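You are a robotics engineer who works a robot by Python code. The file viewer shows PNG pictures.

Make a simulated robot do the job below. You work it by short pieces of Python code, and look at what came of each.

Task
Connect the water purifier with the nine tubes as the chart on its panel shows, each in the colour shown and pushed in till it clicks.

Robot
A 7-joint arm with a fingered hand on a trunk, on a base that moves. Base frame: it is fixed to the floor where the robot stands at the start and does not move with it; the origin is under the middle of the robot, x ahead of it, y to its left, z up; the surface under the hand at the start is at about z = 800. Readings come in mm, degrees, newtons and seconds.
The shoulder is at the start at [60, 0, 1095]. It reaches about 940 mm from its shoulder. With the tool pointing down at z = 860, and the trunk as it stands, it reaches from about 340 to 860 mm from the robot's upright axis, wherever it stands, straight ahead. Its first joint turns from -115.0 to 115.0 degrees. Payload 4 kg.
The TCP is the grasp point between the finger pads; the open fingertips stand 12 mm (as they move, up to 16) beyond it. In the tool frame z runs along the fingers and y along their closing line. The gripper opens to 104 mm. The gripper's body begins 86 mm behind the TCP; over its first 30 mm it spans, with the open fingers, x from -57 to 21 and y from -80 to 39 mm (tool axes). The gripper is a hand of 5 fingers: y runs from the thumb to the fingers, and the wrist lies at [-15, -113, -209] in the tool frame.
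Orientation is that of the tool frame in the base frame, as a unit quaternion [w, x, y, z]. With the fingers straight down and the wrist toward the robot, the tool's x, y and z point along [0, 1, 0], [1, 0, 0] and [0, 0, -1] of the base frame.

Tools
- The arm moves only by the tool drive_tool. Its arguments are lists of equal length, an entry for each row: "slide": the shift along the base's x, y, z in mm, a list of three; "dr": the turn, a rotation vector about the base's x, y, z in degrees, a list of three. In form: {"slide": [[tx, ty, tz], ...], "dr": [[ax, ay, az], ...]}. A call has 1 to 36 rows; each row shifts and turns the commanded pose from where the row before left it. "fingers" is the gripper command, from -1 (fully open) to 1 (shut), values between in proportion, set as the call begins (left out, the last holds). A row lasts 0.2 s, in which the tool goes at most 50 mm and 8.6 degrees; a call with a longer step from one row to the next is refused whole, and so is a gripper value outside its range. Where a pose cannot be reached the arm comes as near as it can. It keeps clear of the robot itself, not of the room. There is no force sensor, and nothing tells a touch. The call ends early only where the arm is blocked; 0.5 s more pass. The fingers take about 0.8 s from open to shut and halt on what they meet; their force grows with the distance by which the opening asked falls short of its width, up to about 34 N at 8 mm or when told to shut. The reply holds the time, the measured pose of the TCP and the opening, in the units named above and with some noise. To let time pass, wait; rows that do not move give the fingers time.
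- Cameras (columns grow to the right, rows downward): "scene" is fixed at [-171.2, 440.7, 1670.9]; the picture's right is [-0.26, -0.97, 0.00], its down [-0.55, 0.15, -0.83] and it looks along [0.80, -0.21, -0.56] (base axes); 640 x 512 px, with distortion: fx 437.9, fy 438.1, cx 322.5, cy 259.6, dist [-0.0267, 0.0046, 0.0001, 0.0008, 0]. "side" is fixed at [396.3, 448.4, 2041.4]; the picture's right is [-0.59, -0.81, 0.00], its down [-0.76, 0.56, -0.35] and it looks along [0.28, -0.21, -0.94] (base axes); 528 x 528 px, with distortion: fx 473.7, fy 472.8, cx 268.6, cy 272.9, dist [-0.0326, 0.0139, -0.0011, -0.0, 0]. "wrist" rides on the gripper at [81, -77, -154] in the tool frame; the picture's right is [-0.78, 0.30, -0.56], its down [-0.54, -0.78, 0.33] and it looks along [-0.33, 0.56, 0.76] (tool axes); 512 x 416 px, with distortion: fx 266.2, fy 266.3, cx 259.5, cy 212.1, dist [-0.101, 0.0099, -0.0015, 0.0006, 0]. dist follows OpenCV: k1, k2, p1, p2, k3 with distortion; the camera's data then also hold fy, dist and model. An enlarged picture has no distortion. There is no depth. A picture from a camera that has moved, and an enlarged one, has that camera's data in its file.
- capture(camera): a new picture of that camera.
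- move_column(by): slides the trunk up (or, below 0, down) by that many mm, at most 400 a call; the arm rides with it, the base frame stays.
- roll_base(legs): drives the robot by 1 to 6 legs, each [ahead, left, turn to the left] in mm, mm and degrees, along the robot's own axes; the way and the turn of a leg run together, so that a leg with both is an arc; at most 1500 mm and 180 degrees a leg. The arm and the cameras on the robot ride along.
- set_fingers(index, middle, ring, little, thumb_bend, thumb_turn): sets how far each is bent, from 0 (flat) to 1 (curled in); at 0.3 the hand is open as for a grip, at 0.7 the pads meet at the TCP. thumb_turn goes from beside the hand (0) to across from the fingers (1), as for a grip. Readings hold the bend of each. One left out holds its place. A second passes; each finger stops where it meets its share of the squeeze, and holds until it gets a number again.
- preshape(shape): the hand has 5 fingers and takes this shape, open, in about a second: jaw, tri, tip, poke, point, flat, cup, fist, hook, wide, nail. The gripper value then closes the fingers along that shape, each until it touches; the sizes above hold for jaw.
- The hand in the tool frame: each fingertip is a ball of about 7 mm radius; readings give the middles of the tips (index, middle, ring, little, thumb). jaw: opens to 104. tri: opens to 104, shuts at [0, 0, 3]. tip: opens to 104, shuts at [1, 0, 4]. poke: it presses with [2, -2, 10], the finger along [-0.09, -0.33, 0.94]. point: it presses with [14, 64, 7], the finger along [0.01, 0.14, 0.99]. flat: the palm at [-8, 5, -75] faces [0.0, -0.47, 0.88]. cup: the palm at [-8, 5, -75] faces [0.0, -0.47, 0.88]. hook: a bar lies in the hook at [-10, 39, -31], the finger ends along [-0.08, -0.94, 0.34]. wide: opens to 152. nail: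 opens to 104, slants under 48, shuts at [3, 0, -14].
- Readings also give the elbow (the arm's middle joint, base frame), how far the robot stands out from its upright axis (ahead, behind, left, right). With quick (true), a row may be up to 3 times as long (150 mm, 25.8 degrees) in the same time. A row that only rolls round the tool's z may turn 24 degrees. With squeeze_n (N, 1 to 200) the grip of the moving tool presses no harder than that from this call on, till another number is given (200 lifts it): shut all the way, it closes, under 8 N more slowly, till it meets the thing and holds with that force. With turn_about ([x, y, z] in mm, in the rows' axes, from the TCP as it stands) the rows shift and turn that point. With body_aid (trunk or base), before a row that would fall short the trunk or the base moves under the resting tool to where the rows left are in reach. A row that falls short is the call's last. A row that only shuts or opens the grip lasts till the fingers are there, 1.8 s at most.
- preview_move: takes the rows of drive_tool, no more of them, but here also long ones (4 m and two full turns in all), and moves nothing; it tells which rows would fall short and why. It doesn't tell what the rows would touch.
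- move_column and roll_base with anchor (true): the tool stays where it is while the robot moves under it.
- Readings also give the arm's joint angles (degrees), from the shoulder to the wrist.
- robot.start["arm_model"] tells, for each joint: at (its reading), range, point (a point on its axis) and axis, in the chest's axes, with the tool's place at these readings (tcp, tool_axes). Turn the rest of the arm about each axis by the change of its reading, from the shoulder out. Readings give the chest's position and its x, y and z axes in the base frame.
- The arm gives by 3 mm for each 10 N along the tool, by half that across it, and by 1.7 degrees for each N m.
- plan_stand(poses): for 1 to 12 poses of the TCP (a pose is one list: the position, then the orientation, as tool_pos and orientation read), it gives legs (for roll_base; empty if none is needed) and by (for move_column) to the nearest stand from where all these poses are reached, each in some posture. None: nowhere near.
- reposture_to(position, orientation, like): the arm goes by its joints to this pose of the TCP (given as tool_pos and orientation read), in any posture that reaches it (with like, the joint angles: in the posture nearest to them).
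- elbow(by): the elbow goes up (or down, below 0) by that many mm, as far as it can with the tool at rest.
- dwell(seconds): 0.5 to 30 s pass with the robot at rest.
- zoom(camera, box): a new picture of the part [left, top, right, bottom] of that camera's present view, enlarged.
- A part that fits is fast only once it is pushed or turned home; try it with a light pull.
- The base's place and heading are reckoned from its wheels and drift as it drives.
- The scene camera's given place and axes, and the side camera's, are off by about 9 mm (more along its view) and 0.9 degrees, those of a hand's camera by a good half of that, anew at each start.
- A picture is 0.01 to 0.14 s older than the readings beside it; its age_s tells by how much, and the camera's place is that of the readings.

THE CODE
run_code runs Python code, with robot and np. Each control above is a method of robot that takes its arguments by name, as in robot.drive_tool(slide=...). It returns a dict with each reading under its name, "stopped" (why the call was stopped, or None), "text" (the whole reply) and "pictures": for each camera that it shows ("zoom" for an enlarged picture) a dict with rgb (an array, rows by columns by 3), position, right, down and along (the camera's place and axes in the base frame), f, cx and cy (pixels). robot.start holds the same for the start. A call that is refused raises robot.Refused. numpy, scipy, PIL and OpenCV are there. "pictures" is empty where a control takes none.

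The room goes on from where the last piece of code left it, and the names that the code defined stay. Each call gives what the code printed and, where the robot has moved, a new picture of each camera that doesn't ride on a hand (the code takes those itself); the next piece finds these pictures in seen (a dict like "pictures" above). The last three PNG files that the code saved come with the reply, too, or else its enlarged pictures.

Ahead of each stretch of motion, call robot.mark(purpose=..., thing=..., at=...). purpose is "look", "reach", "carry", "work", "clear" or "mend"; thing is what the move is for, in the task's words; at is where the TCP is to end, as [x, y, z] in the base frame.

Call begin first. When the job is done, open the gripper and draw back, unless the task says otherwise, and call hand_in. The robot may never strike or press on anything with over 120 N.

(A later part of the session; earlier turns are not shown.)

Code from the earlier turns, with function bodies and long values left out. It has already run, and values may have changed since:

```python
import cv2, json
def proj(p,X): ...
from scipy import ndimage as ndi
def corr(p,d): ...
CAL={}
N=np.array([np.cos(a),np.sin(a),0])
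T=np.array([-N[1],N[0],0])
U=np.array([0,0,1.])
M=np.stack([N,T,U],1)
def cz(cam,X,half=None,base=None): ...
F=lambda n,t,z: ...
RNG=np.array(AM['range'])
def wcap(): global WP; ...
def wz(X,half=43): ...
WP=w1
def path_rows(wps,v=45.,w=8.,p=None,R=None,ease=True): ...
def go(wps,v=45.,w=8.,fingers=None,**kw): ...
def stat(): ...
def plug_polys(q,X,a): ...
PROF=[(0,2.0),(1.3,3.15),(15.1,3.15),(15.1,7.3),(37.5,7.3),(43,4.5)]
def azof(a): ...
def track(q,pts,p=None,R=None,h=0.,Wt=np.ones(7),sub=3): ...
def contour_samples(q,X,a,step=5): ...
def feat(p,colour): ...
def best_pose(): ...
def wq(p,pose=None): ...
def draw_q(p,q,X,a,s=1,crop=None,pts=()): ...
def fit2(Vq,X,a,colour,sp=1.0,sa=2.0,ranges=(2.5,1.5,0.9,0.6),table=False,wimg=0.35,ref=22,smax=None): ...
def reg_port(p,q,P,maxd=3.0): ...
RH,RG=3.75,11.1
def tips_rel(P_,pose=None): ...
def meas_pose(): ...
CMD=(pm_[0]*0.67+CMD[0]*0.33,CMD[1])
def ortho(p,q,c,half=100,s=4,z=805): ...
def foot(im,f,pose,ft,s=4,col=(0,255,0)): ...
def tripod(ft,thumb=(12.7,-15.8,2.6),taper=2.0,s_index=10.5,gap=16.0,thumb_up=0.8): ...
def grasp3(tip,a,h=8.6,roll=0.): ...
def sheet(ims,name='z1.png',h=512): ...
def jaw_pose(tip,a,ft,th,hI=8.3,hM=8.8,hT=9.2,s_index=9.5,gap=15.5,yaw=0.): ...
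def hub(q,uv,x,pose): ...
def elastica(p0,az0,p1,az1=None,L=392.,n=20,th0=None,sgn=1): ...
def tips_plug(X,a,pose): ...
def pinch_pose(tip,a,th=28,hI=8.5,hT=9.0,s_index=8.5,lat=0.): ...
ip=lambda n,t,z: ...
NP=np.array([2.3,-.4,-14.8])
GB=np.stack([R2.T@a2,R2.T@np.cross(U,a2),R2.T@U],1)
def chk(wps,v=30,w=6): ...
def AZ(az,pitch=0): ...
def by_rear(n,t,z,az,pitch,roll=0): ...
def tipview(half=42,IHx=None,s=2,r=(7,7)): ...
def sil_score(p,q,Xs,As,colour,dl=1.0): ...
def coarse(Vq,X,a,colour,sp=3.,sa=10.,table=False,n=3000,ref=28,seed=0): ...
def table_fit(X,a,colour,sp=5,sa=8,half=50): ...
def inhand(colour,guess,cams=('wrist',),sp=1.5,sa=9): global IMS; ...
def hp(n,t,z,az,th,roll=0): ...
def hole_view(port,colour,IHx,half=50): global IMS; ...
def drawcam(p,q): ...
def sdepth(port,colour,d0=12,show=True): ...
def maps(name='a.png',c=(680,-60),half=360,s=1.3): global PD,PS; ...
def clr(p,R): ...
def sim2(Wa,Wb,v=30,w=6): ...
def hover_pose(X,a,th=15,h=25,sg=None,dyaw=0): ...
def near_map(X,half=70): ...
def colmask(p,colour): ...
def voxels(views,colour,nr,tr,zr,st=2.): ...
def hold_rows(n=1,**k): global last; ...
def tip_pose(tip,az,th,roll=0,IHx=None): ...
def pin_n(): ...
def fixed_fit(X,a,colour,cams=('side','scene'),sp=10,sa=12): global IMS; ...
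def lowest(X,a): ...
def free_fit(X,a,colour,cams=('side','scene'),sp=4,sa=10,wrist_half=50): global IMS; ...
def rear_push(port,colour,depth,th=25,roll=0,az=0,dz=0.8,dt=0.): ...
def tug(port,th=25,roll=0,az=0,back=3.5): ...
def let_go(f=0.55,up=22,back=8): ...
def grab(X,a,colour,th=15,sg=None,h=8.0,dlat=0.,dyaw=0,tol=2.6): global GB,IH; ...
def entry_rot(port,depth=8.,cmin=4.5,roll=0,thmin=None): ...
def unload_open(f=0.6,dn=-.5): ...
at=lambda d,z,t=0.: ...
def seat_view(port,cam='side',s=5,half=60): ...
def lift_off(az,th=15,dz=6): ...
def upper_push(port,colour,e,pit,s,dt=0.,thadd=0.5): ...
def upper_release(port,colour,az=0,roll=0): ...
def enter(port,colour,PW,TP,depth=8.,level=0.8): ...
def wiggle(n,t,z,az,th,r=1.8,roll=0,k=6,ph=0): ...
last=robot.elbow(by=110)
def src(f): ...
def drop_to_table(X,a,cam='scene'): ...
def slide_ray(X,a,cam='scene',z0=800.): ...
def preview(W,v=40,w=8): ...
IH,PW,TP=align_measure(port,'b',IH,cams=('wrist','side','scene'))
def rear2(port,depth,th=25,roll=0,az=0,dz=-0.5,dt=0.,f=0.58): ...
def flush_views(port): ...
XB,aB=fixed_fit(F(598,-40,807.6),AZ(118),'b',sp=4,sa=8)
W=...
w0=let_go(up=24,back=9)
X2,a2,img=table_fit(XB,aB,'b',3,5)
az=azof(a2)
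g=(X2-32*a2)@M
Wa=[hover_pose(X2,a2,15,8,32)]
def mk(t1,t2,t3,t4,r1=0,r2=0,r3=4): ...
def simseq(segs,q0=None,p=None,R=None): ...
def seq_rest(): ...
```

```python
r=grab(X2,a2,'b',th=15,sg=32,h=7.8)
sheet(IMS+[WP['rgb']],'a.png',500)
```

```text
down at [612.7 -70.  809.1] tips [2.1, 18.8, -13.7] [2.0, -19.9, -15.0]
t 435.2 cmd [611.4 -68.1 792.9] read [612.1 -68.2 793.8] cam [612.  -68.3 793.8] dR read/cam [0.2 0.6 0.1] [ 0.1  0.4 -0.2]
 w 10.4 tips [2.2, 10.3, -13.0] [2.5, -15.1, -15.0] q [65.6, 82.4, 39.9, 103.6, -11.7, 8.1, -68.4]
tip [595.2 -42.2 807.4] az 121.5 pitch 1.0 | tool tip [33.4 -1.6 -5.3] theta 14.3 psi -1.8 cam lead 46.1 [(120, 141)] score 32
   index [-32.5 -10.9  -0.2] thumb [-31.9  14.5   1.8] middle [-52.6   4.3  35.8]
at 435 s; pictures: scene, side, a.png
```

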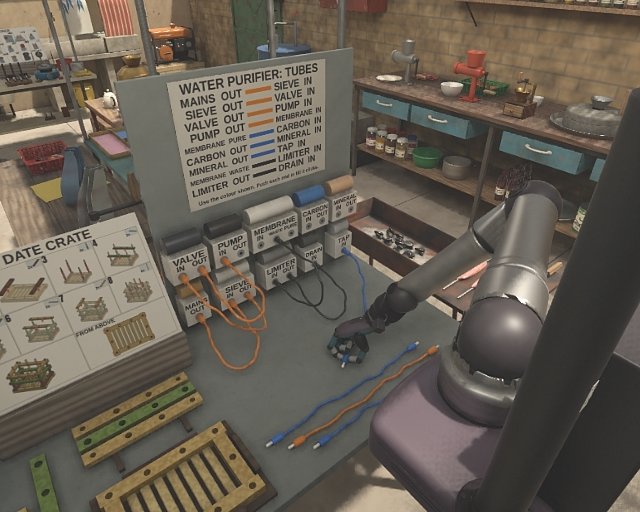

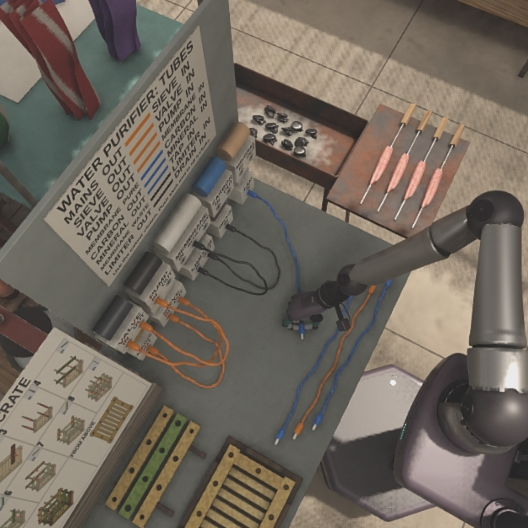

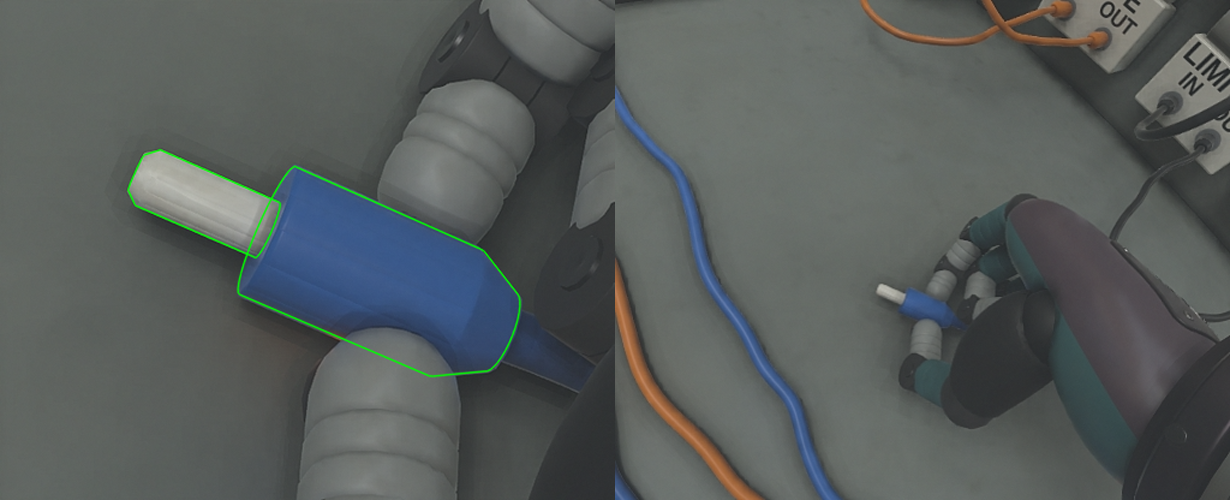

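```python
port='RO'; P_=CAL['P'][port]; Pt=P_@M
W=[hp(g[0]+7,g[1]-16,845,az-4,18),hp(642,-138,920,102,25,6),hp(698,-222,992,76,28,8),hp(768,-298,1026,45,27,10),hp(828,-340,1024,15,22,10),hp(867,Pt[1],1013,0,18,10)]
Q=chk(W,21,5.5)
robot.mark(purpose='carry',thing='blue tube to MINERAL OUT',at=list(map(float,W[-1][0])))
lift_off(az,15)
go(W,v=21,w=5.5,fingers=1.0,squeeze_n=26); stat(); wcap()
IH=inhand('b',IH,cams=('wrist','side'),sp=2,sa=9)
sheet(IMS+[WP['rgb']],'a.png',500)
```

```text
clearance {'cam': 53, 'wrist': 118, 'flange': 65, 'thumb': 48} end q [  9.  69. -38.  54.  22.  39.  66.] min|J6| 8.0 margin [ 42.  67. 104.  47. 141.  76. 104.] maxstep 9.0
t 442.4 cmd [ 869.4 -349.8  998.4] read [ 870.9 -352.9  998. ] cam [ 872.6 -350.7 1000.2] dR read/cam [ 0.1 -0.2 -0.1] [ 0.  -0.2 -0.2]
 w 7.8 tips [2.3, 10.4, -12.9] [3.1, -14.4, -14.8] q [9.4, 68.8, -38.6, 53.3, 23.2, 39.3, 64.8]
tip [ 901.3 -355.6 1019.2] az -6.4 pitch 12.0 | tool tip [ 35.3   0.8 -10.4] theta 5.2 psi 4.1 cam lead 64.2 [(78, 139), (14, 56)] score 20
   index [-32.3 -11.9  -0.6] thumb [-33.5  12.9   1.7] middle [-48.3  -0.7  43.4]
at 445 s; pictures: scene, side, a.png
```

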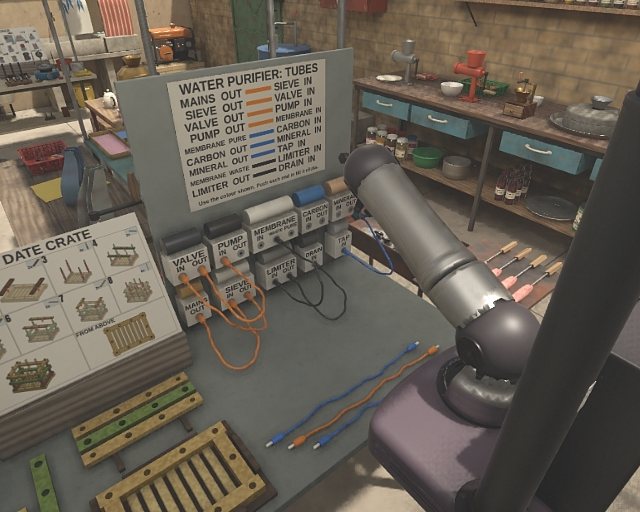

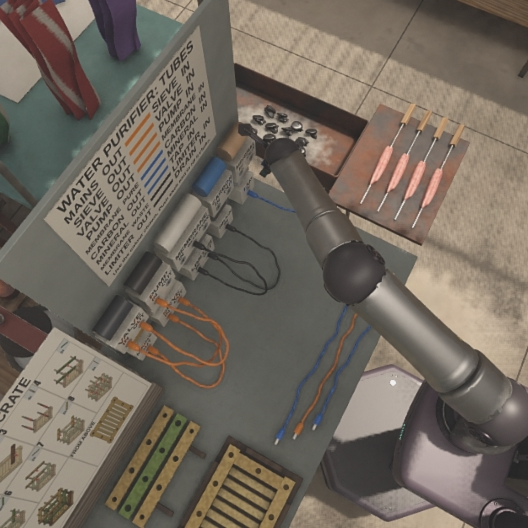

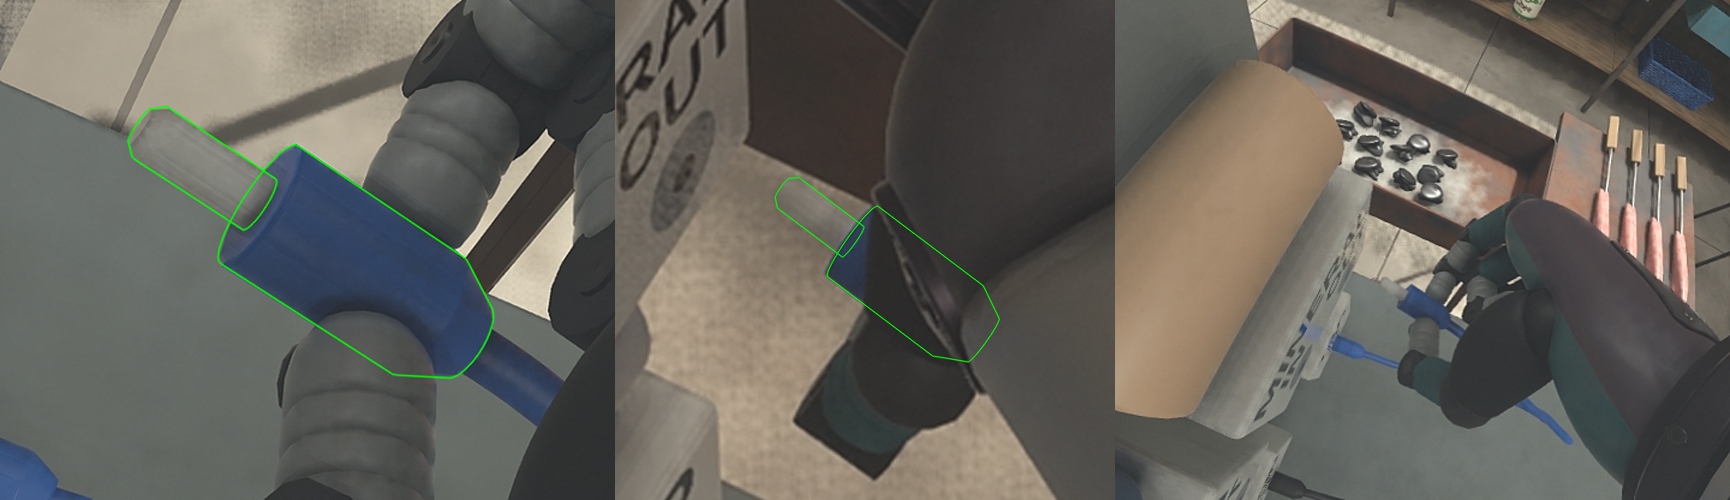

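```python
eaz,eth,pit=entry_rot(port,depth=10,cmin=5.5,roll=10); sl=np.tan(np.radians(pit))
go([tip_pose(P_+F(-8,0,-7*sl),eaz,eth,10)],v=7,w=4); stat(); wcap()
IH=inhand('b',IH,cams=('wrist','side'),sp=.8,sa=3)
e=(best_pose()[0]+best_pose()[1]@IH[0]-P_)@M; print('e',e)
sheet(IMS+[WP['rgb']],'a.png',600)
```

```text
entry az 5.0 tilt 10.7 plug pitch 4.7 {'cam': 6, 'wrist': 91, 'flange': 29, 'thumb': 16}
t 451.2 cmd [ 877.8 -351.1  998.4] read [ 878.6 -352.4  998.9] cam [ 878.1 -352.4 1000.9] dR read/cam [ 0.3 -0.2 -0.2] [ 0.3 -0.2 -0.1]
 w 7.6 tips [2.3, 10.4, -12.9] [4.1, -14.6, -14.2] q [12.6, 72.5, -37.8, 42.0, 20.4, 49.3, 59.8]
tip [ 911.9 -354.1 1015.1] az -4.4 pitch 3.1 | tool tip [35.9  2.2 -9.8] theta 6.1 psi 8.6 cam lead 53.2 [(73, 141), (8, 55)] score 16
   index [-32.2 -13.2  -0.8] thumb [-34.3  11.7   1.3] middle [-49.7  -3.9  43.1]
e [-6.8 -2.1 -0.3]
at 452 s; pictures: scene, side, a.png
```

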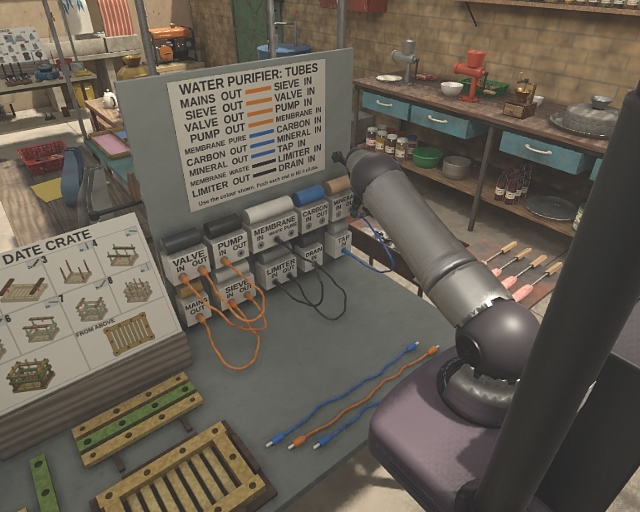

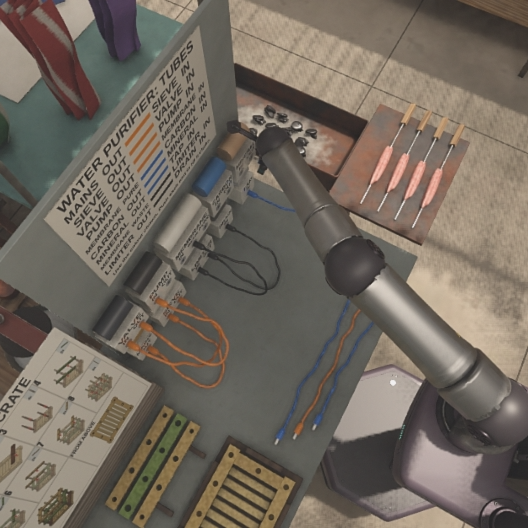

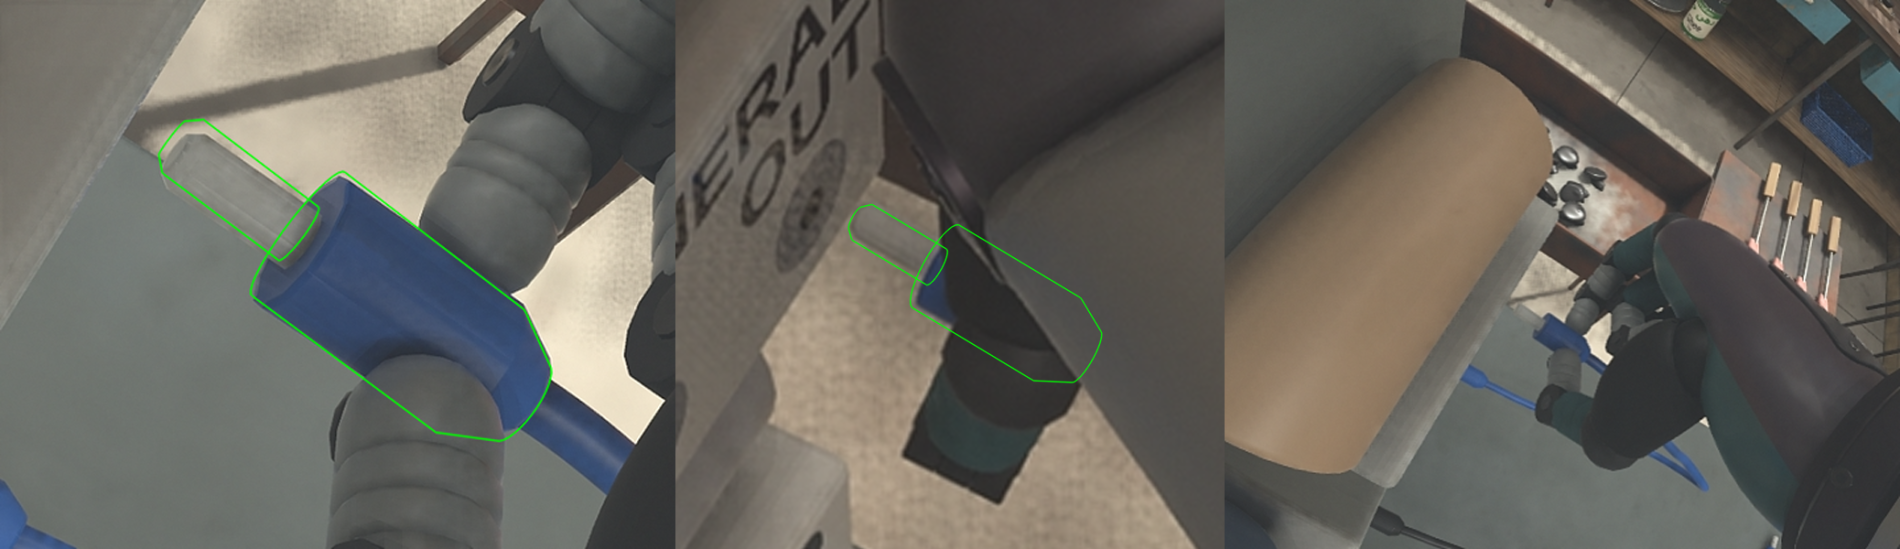

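```python
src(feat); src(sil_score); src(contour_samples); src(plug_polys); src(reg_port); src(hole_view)
wcap(); pt,Rt=best_pose(); X=pt+Rt@IH[0]; a=Rt@IH[1]
p1=wz(X-16*a,34); p2=cz('side',X,22) 
sheet([p1['rgb'],p2['rgb']],'a.png',800); stat()
```

```text
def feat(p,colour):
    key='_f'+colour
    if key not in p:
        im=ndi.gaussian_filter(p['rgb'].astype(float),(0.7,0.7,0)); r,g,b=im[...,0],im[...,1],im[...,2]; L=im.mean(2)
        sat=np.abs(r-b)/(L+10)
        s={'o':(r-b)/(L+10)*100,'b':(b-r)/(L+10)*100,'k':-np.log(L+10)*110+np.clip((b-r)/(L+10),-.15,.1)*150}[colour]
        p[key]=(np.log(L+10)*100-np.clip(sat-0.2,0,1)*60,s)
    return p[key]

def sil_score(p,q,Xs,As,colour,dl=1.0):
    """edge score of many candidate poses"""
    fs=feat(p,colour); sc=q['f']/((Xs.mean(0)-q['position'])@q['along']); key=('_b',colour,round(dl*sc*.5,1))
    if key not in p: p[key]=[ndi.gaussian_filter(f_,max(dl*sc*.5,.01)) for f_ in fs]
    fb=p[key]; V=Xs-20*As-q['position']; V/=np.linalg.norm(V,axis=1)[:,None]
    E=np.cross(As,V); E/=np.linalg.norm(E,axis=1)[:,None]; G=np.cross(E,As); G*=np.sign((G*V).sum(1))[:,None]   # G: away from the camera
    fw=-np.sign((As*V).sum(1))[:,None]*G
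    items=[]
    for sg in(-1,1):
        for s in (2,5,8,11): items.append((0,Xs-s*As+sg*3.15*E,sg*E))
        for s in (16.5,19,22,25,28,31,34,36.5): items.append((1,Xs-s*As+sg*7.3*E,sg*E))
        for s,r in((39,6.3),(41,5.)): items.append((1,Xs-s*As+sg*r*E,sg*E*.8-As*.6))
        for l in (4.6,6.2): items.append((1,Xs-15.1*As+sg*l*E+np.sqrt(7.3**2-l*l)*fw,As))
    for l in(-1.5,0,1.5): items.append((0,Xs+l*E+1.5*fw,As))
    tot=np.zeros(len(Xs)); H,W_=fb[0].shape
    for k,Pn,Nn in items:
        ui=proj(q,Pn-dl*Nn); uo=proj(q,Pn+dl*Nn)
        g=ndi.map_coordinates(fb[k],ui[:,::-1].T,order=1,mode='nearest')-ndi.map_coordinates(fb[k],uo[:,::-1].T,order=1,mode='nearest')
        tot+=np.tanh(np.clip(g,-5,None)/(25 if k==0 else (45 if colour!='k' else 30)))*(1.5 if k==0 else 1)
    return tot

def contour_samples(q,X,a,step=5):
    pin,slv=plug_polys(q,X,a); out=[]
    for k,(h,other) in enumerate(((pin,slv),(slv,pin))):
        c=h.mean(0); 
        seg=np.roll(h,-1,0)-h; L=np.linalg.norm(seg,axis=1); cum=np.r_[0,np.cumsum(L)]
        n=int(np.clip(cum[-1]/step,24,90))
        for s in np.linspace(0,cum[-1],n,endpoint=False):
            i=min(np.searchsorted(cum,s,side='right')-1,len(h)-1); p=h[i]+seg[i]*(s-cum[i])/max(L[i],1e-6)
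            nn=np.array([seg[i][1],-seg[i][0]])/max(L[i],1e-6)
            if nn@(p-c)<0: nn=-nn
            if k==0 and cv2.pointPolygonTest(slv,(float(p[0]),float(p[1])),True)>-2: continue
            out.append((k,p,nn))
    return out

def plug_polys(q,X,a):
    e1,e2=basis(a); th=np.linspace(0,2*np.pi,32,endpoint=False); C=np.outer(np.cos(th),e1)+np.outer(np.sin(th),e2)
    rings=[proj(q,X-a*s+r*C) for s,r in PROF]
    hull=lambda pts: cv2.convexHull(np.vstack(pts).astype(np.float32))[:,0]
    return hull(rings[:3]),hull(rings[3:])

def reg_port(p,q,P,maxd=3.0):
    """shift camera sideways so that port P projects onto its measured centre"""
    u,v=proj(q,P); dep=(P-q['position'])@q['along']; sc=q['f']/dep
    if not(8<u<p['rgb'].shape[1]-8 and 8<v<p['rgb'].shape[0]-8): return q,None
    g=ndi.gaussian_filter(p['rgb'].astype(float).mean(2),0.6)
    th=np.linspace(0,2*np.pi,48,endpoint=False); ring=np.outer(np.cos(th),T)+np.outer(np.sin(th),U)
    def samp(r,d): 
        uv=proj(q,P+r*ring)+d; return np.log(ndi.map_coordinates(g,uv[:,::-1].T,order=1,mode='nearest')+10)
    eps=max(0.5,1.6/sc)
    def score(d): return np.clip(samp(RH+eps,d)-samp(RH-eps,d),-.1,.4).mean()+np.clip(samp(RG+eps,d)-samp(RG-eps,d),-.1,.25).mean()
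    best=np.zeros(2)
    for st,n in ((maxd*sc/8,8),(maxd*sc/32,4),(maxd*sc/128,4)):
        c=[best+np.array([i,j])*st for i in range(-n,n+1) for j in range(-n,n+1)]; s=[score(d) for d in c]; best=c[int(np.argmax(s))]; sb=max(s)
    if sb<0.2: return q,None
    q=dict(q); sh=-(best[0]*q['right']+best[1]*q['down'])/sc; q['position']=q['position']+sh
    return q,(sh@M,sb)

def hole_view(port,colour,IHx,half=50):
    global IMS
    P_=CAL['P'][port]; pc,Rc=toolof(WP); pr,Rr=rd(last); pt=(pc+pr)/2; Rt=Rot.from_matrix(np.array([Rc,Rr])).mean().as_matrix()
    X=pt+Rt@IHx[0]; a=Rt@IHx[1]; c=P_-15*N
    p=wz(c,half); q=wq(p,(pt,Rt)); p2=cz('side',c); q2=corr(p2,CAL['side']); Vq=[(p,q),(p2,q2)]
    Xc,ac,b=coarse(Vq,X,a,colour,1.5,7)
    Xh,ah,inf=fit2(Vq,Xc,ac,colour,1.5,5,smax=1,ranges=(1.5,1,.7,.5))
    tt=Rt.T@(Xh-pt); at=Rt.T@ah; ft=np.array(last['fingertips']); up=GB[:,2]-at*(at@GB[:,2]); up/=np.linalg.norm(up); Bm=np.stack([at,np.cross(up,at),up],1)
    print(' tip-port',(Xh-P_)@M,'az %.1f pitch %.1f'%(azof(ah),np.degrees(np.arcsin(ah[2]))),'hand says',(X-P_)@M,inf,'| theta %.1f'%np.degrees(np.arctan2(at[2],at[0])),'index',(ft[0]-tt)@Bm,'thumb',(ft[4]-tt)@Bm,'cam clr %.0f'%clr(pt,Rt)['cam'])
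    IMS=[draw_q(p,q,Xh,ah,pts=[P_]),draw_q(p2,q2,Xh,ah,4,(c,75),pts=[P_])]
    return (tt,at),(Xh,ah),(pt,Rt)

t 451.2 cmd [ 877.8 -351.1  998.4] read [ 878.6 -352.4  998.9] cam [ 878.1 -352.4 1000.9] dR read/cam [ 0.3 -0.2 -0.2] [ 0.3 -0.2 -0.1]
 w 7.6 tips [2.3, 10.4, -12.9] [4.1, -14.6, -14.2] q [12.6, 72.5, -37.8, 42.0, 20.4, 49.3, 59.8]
at 452 s; pictures: a.png
```

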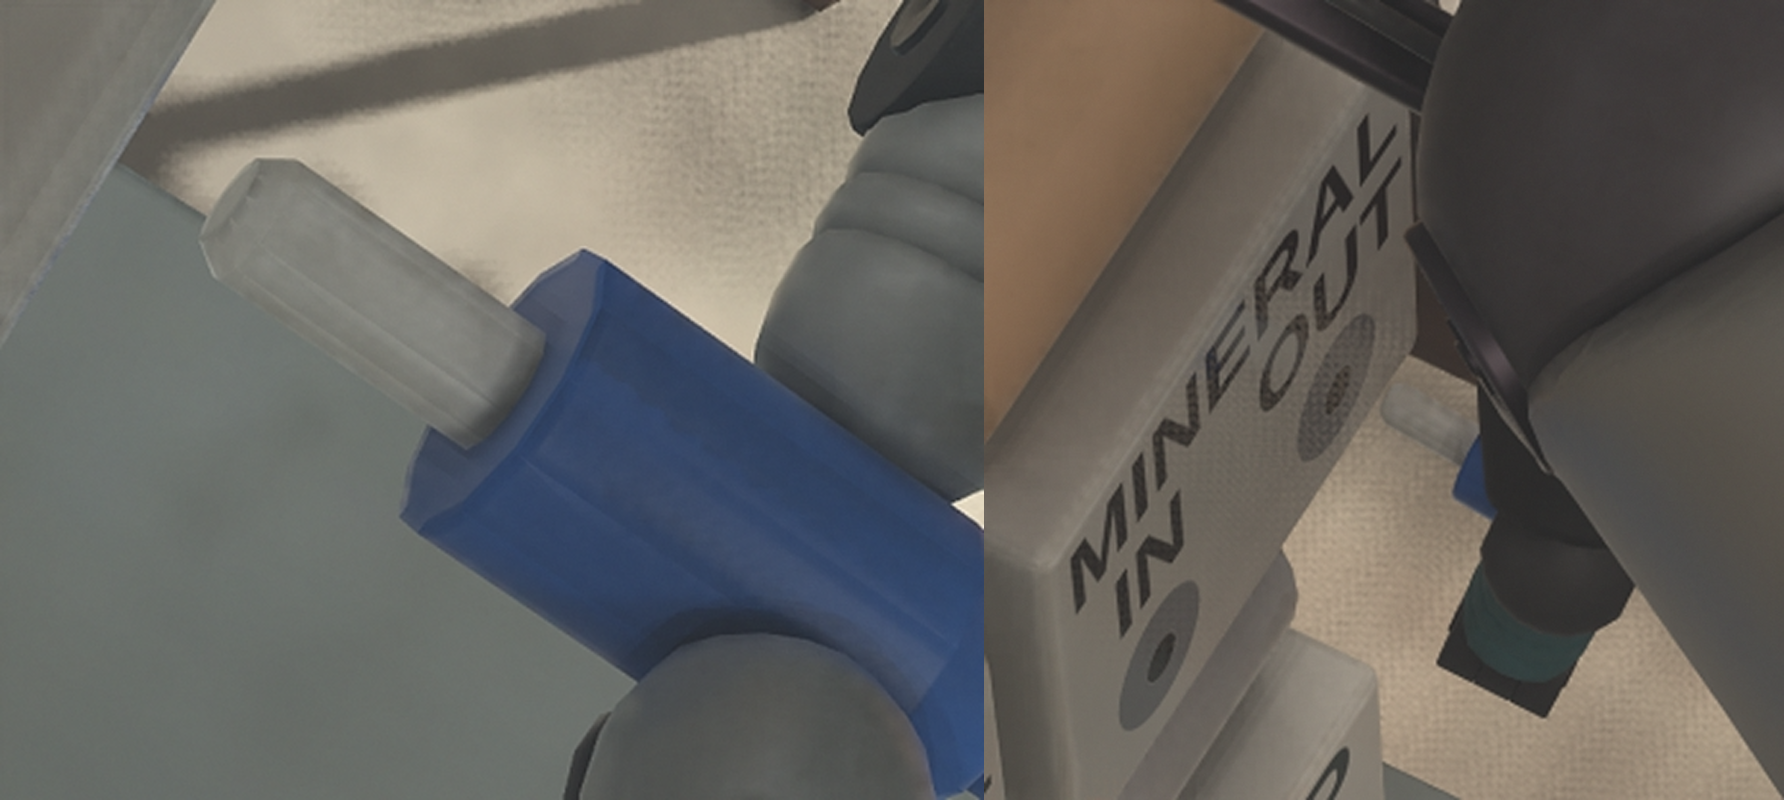

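```python
def prep_floor(p,q,X,a,colour):
    f0,f1=feat(p,colour); im=ndi.gaussian_filter(p['rgb'].astype(float),(1.,1.,0)); L=im.mean(2); s=(im[...,0]-im[...,2])/(L+10)
    uv=proj(q,np.array([X-k*a for k in (4,6,8,10)])); s0=np.median(ndi.map_coordinates(s,uv[:,::-1].T,order=1))
    p['_f'+colour]=(f0-700*np.clip(s-s0-0.02,0,0.1),f1); return s0
def inhand2(colour,guess,cams=('wrist','side'),sp=1.0,sa=3):
    global IMS
    pt,Rt=best_pose(); X=pt+Rt@guess[0]; a=Rt@guess[1]; Vq=[]
    for cam in cams:
        if cam=='wrist': p=wz(X-20*a,50); q=wq(p,(pt,Rt))
        else: p=cz(cam,X-18*a); q=corr(p,CAL[cam])
        prep_floor(p,q,X,a,colour); Vq.append((p,q))
    Xc,ac,b=coarse(Vq,X,a,colour,sp,sa)
    Xh,ah,inf=fit2(Vq,Xc,ac,colour,1.5,6,ranges=(1.5,1.,.7,.5))
    tt=Rt.T@(Xh-pt); at=Rt.T@ah; ft=np.array(last['fingertips'])
    up=GB[:,2]-at*(at@GB[:,2]); up/=np.linalg.norm(up); Bm=np.stack([at,np.cross(up,at),up],1)
    print('tip',Xh@M,'az %.1f pitch %.1f'%(azof(ah),np.degrees(np.arcsin(ah[2]))),'| tool tip',tt,'theta %.1f psi %.1f'%(np.degrees(np.arctan2(at[2],at[0])),np.degrees(np.arcsin(at[1]))),inf,'score %.0f'%b)
    print('   index',(ft[0]-tt)@Bm,'thumb',(ft[4]-tt)@Bm)
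    IMS=[draw_q(p,q,Xh,ah,pts=[P_]) if c=='wrist' else draw_q(p,q,Xh,ah,3,(Xh-8*ah,80),pts=[P_]) for c,(p,q) in zip(cams,Vq)]
    return tt,at
IH=inhand2('b',IH,sp=1.2,sa=4)
e=(best_pose()[0]+best_pose()[1]@IH[0]-P_)@M; print('e',e)
sheet(IMS,'a.png',700)
```

```text
tip [ 911.4 -351.9 1018.4] az 0.3 pitch 9.9 | tool tip [ 36.1  -0.7 -12.6] theta 0.2 psi 2.7 [(98, 139), (23, 56)] score 35
   index [-33.3 -12.6   0. ] thumb [-32.6  12.4   1.6]
e [-7.3  0.1  3. ]
at 452 s; pictures: a.png
```

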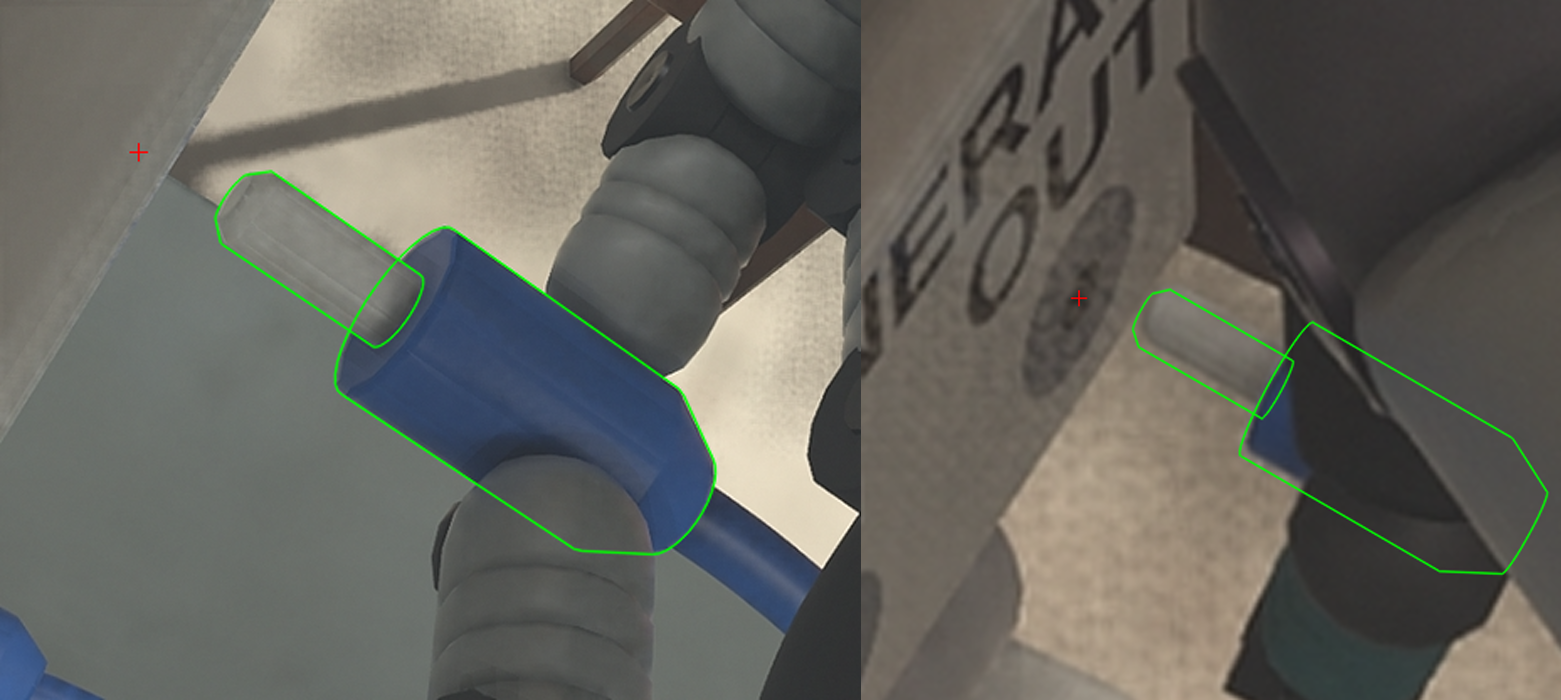

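```python
pt,Rt=best_pose(); PW=(P_+F(-7.3,0.0,2.6),Rt@IH[1]); TP=(pt,Rt)
robot.mark(purpose='work',thing='blue tube into MINERAL OUT',at=list(map(float,CMD[0]+N*17)))
r=enter(port,'b',PW,TP,depth=8.5); c=pin_n(); print(c,(CMD[0]+CMD[1]@NP)@M)
sheet(IMS+seat_view(port,'scene')[1:],'a.png',500)
```

```text
clr 6.440510733559563
t 453.4 cmd [ 895.5 -351.8 1001.9] read [ 893.5 -355.  1001.9] cam [ 895.4 -353.6 1002.3] dR read/cam [ 0.2 -0.  -0.1] [ 0.2 -0.1 -0.3]
 w 6.8 tips [2.3, 10.4, -12.9] [0.1, -13.8, -15.1] q [14.3, 75.8, -38.2, 34.0, 20.0, 53.6, 61.9]
 tip-port [4.4 0.9 5.8] az 6.5 pitch 9.8 hand says [ 9.  -2.2  5.7] [(61, 90), (5, 38)] | theta 1.4 index [-30.3 -12.8  -0.5] thumb [-31.2  11.6   1.3] cam clr 8
[ 894.2 -356.6 1016.9] [ 895.2 -354.1 1016.7]
at 454 s; pictures: scene, side, a.png
```

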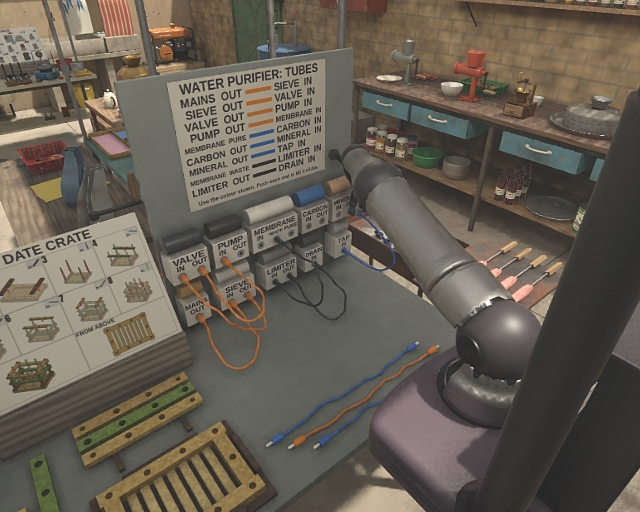

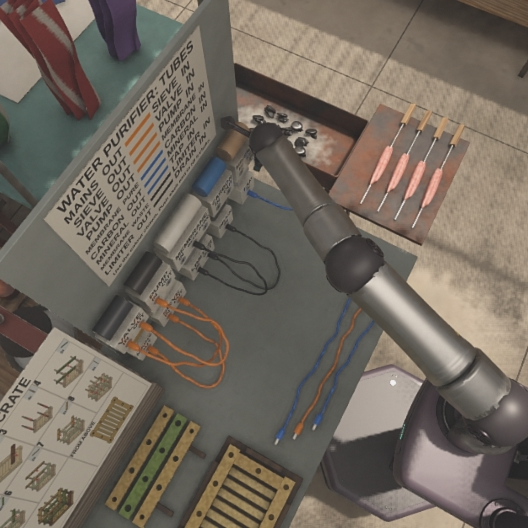

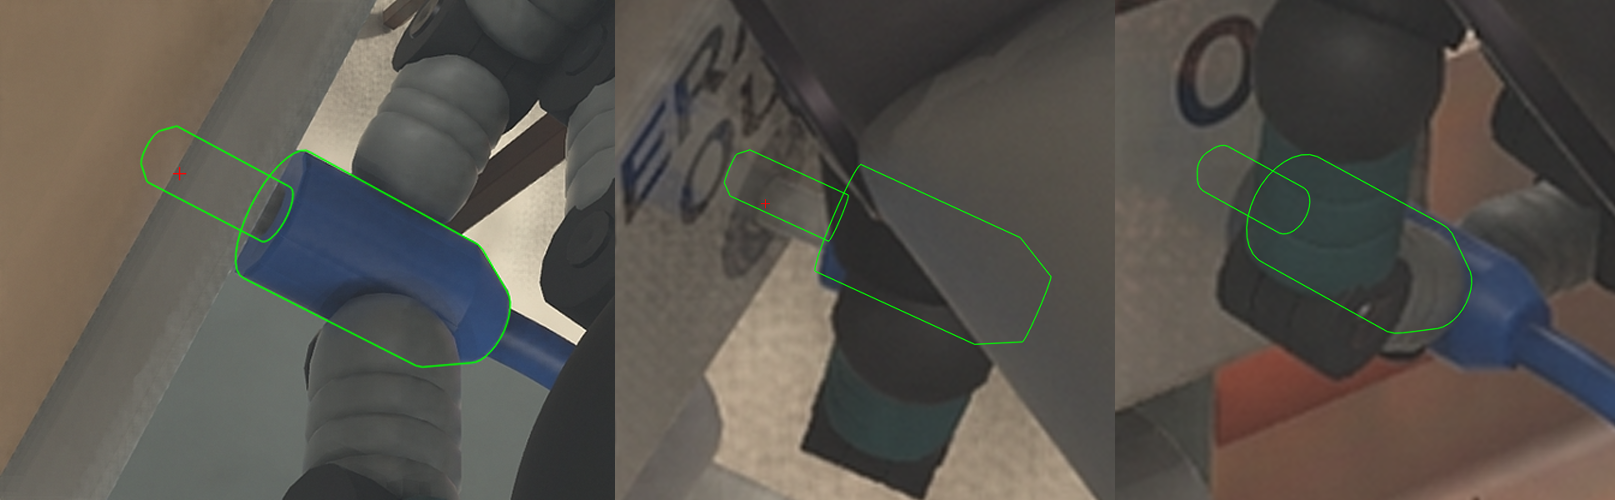

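```python
p2=cz('side',P_-8*N,20); q2=corr(p2,CAL['side']); p3=cz('scene',P_-18*N,22); q3=corr(p3,CAL['scene'])
def ring(im,q,P,r,s,col=(255,0,0)):
    th=np.linspace(0,2*np.pi,40); uv=proj(q,P+r*(np.outer(np.cos(th),T)+np.outer(np.sin(th),U)))
    cv2.polylines(im,[(((uv+.5)*s-.5)*16).astype(np.int32)],True,col,1,cv2.LINE_AA,4); return im
i2=draw_q(p2,q2,None,None,4,pts=[P_]); ring(i2,q2,P_,RH,4); 
u,v=(proj(q2,P_-8*N)*4).astype(int); i2=i2[max(v-300,0):v+300,max(u-300,0):u+300]
i3=draw_q(p3,q3,None,None,4,pts=[P_]); ring(i3,q3,P_,RH,4)
u,v=(proj(q3,P_-18*N)*4).astype(int); i3=i3[max(v-300,0):v+300,max(u-300,0):u+300]
sheet([i2,i3],'a.png',800); print(RH,RG,PROF)
```

```text
3.75 11.1 [(0, 2.0), (1.3, 3.15), (15.1, 3.15), (15.1, 7.3), (37.5, 7.3), (43, 4.5)]
at 454 s; pictures: a.png
```

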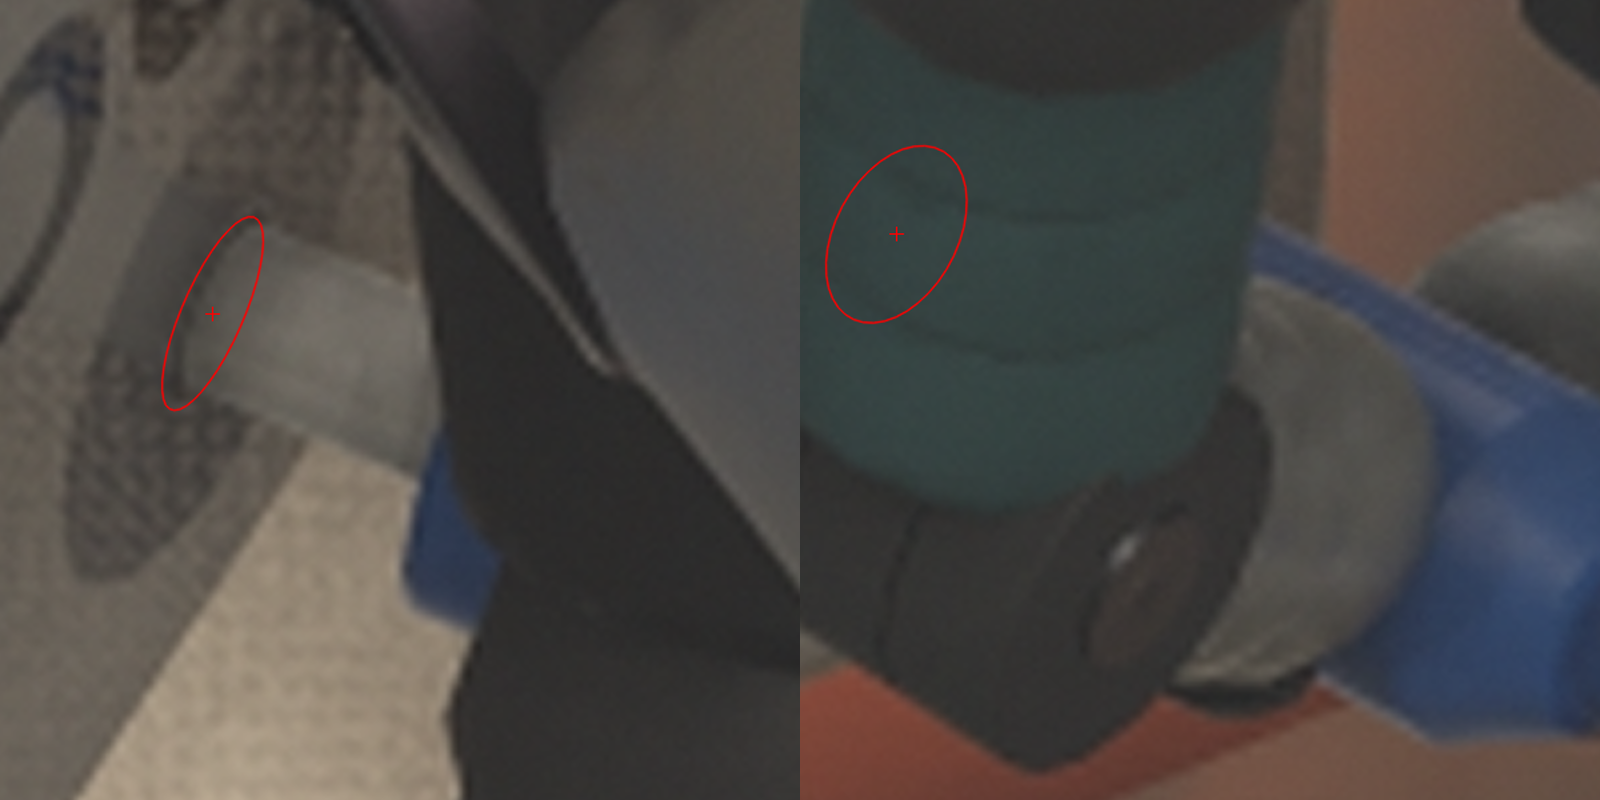

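```python
def port_fit(port,colour,d0=8,cams=('wrist','side','scene'),sd=3,sa=6,show=True):
    global IMS
    P_=CAL['P'][port]; Vq=[]
    for cam in cams:
        if cam=='wrist': p=wz(P_-20*N,50); q=wq(p,best_pose())
        else: p=cz(cam,P_-15*N); q=corr(p,CAL[cam])
        Vq.append((p,q))
    rng=np.random.default_rng(0); mu=np.array([d0,0,0,0,0.]); S0=np.array([sd,sa,sa,.4,.4]); x=mu+rng.normal(size=(4000,5))*S0
    def poses(x):
        A=N+np.tan(np.radians(x[:,1:2]))*T+np.tan(np.radians(x[:,2:3]))*U; A/=np.linalg.norm(A,axis=1)[:,None]; return P_+x[:,3:4]*T+x[:,4:5]*U+x[:,:1]*A,A
    for dl in (2,1.4,1.,.7,.6):
        Xs,As=poses(x); s=sum(sil_score(p,q,Xs,As,colour,max(dl,1.0*((P_-q['position'])@q['along'])/q['f'])) for p,q in Vq)-.35*(((x-mu)/S0)**2).sum(1)
        top=x[np.argsort(-s)[:40]]; x=top[rng.integers(0,40,2000)]+rng.normal(size=(2000,5))*np.array([.6,1.5,1.5,.2,.2])*dl; x[:40]=top
    b=top[:10].mean(0); Xs,As=poses(b[None]); print('depth %.1f az %.1f pitch %.1f off'%tuple(b[:3]),b[3:],'score %.0f'%s.max())
    IMS=[draw_q(p,q,Xs[0],As[0]) if c=='wrist' else draw_q(p,q,Xs[0],As[0],4,(P_-15*N,75)) for c,(p,q) in zip(cams,Vq)]
    return b
wcap(); b=port_fit(port,'b',6); sheet(IMS,'a.png',560); stat(); print(pin_n())
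```

```text
depth 4.0 az 4.5 pitch 3.3 off [-0.2  0.1] score 24
t 453.4 cmd [ 895.5 -351.8 1001.9] read [ 893.5 -355.  1001.9] cam [ 895.4 -353.6 1002.3] dR read/cam [ 0.2 -0.  -0.1] [ 0.2 -0.1 -0.3]
 w 6.8 tips [2.3, 10.4, -12.9] [0.1, -13.8, -15.1] q [14.3, 75.8, -38.2, 34.0, 20.0, 53.6, 61.9]
[ 894.2 -356.6 1016.9]
at 454 s; pictures: a.png
```

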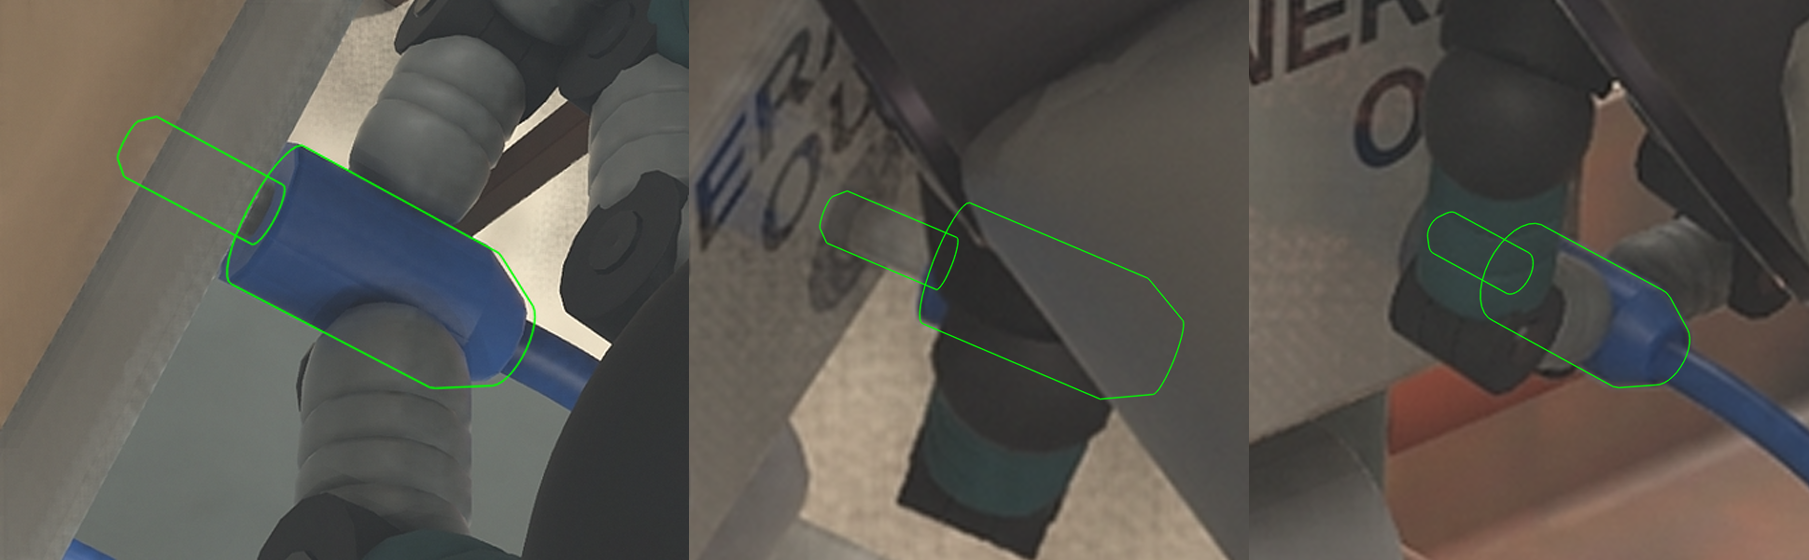

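```python
R=CMD[1]; cc=(CMD[0]+R@NP)@M
go([(F(cc[0]+.3,cc[1]+3.0,cc[2]-.2)-R@NP,R),(F(cc[0]+4.0,cc[1]+3.4,cc[2]-.2)-R@NP,R)],v=3); stat(); wcap(); print(pin_n(),clr(*CMD)['cam'])
b=port_fit(port,'b',7); sheet(IMS,'a.png',560)
```

```text
t 454.7 cmd [ 899.5 -348.4 1001.7] read [ 897.7 -350.8 1002.7] cam [ 899.1 -350.7 1002.4] dR read/cam [ 0.2 -0.2 -0.1] [ 0.3 -0.1 -0.2]
 w 6.8 tips [2.3, 10.4, -12.9] [1.0, -13.2, -14.7] q [14.2, 76.1, -38.3, 33.0, 19.9, 54.2, 62.4]
[ 898.1 -353.1 1017.3] 2.4405107335591083
depth 9.5 az -4.1 pitch 0.6 off [0.2 0.3] score 19
at 455 s; pictures: scene, side, a.png
```

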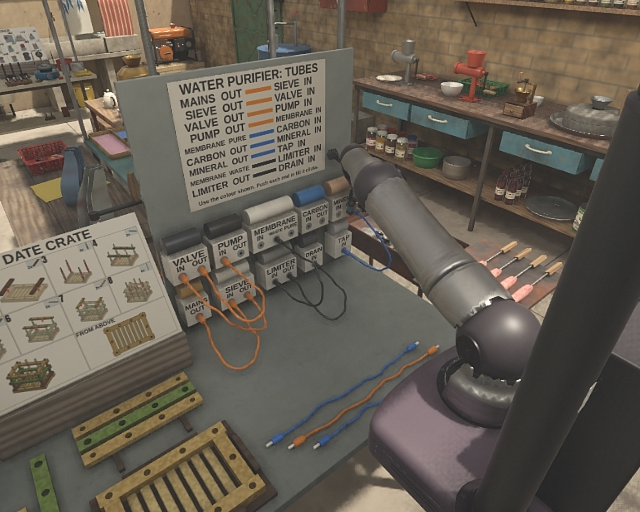

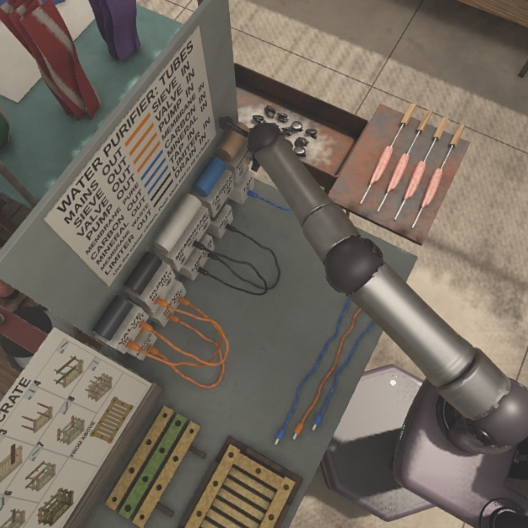

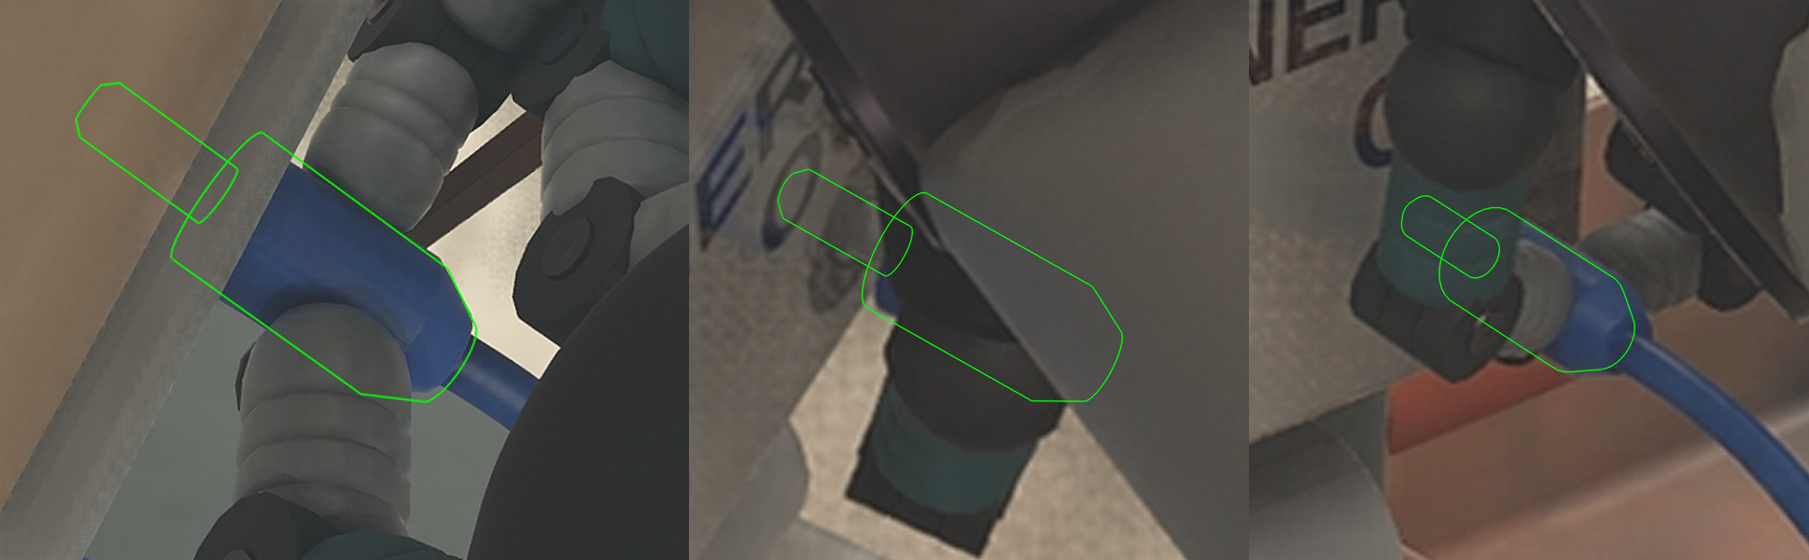

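```python
c=pin_n(); R=CMD[1]; cc=(CMD[0]+R@NP)@M
go([(F(cc[0]-1,cc[1]-.5,cc[2])-R@NP,R)],v=6,fingers=0.58)
go([hp(Pt[0]+8.2-47.3,Pt[1]+0.3,Pt[2]-0.2,0,24,0)],v=9,w=5); stat(); wcap(); print(pin_n())
b=port_fit(port,'b',8); sheet(IMS,'a.png',560)
```

```text
t 458.7 cmd [ 883.6 -352.1 1000.7] read [ 883.2 -353.  1000.3] cam [ 885.1 -353.2 1000.1] dR read/cam [ 0.4 -0.3 -0.1] [ 0.4 -0.2 -0.1]
 w 22.8 tips [1.5, 19.0, -14.3] [2.1, -20.0, -14.9] q [2.6, 70.4, -44.6, 59.8, 20.7, 26.2, 72.8]
[ 880.1 -352.8 1014.6]
depth 6.7 az -8.0 pitch -10.9 off [-0.1 -0.1] score 31
at 459 s; pictures: scene, side, a.png
```

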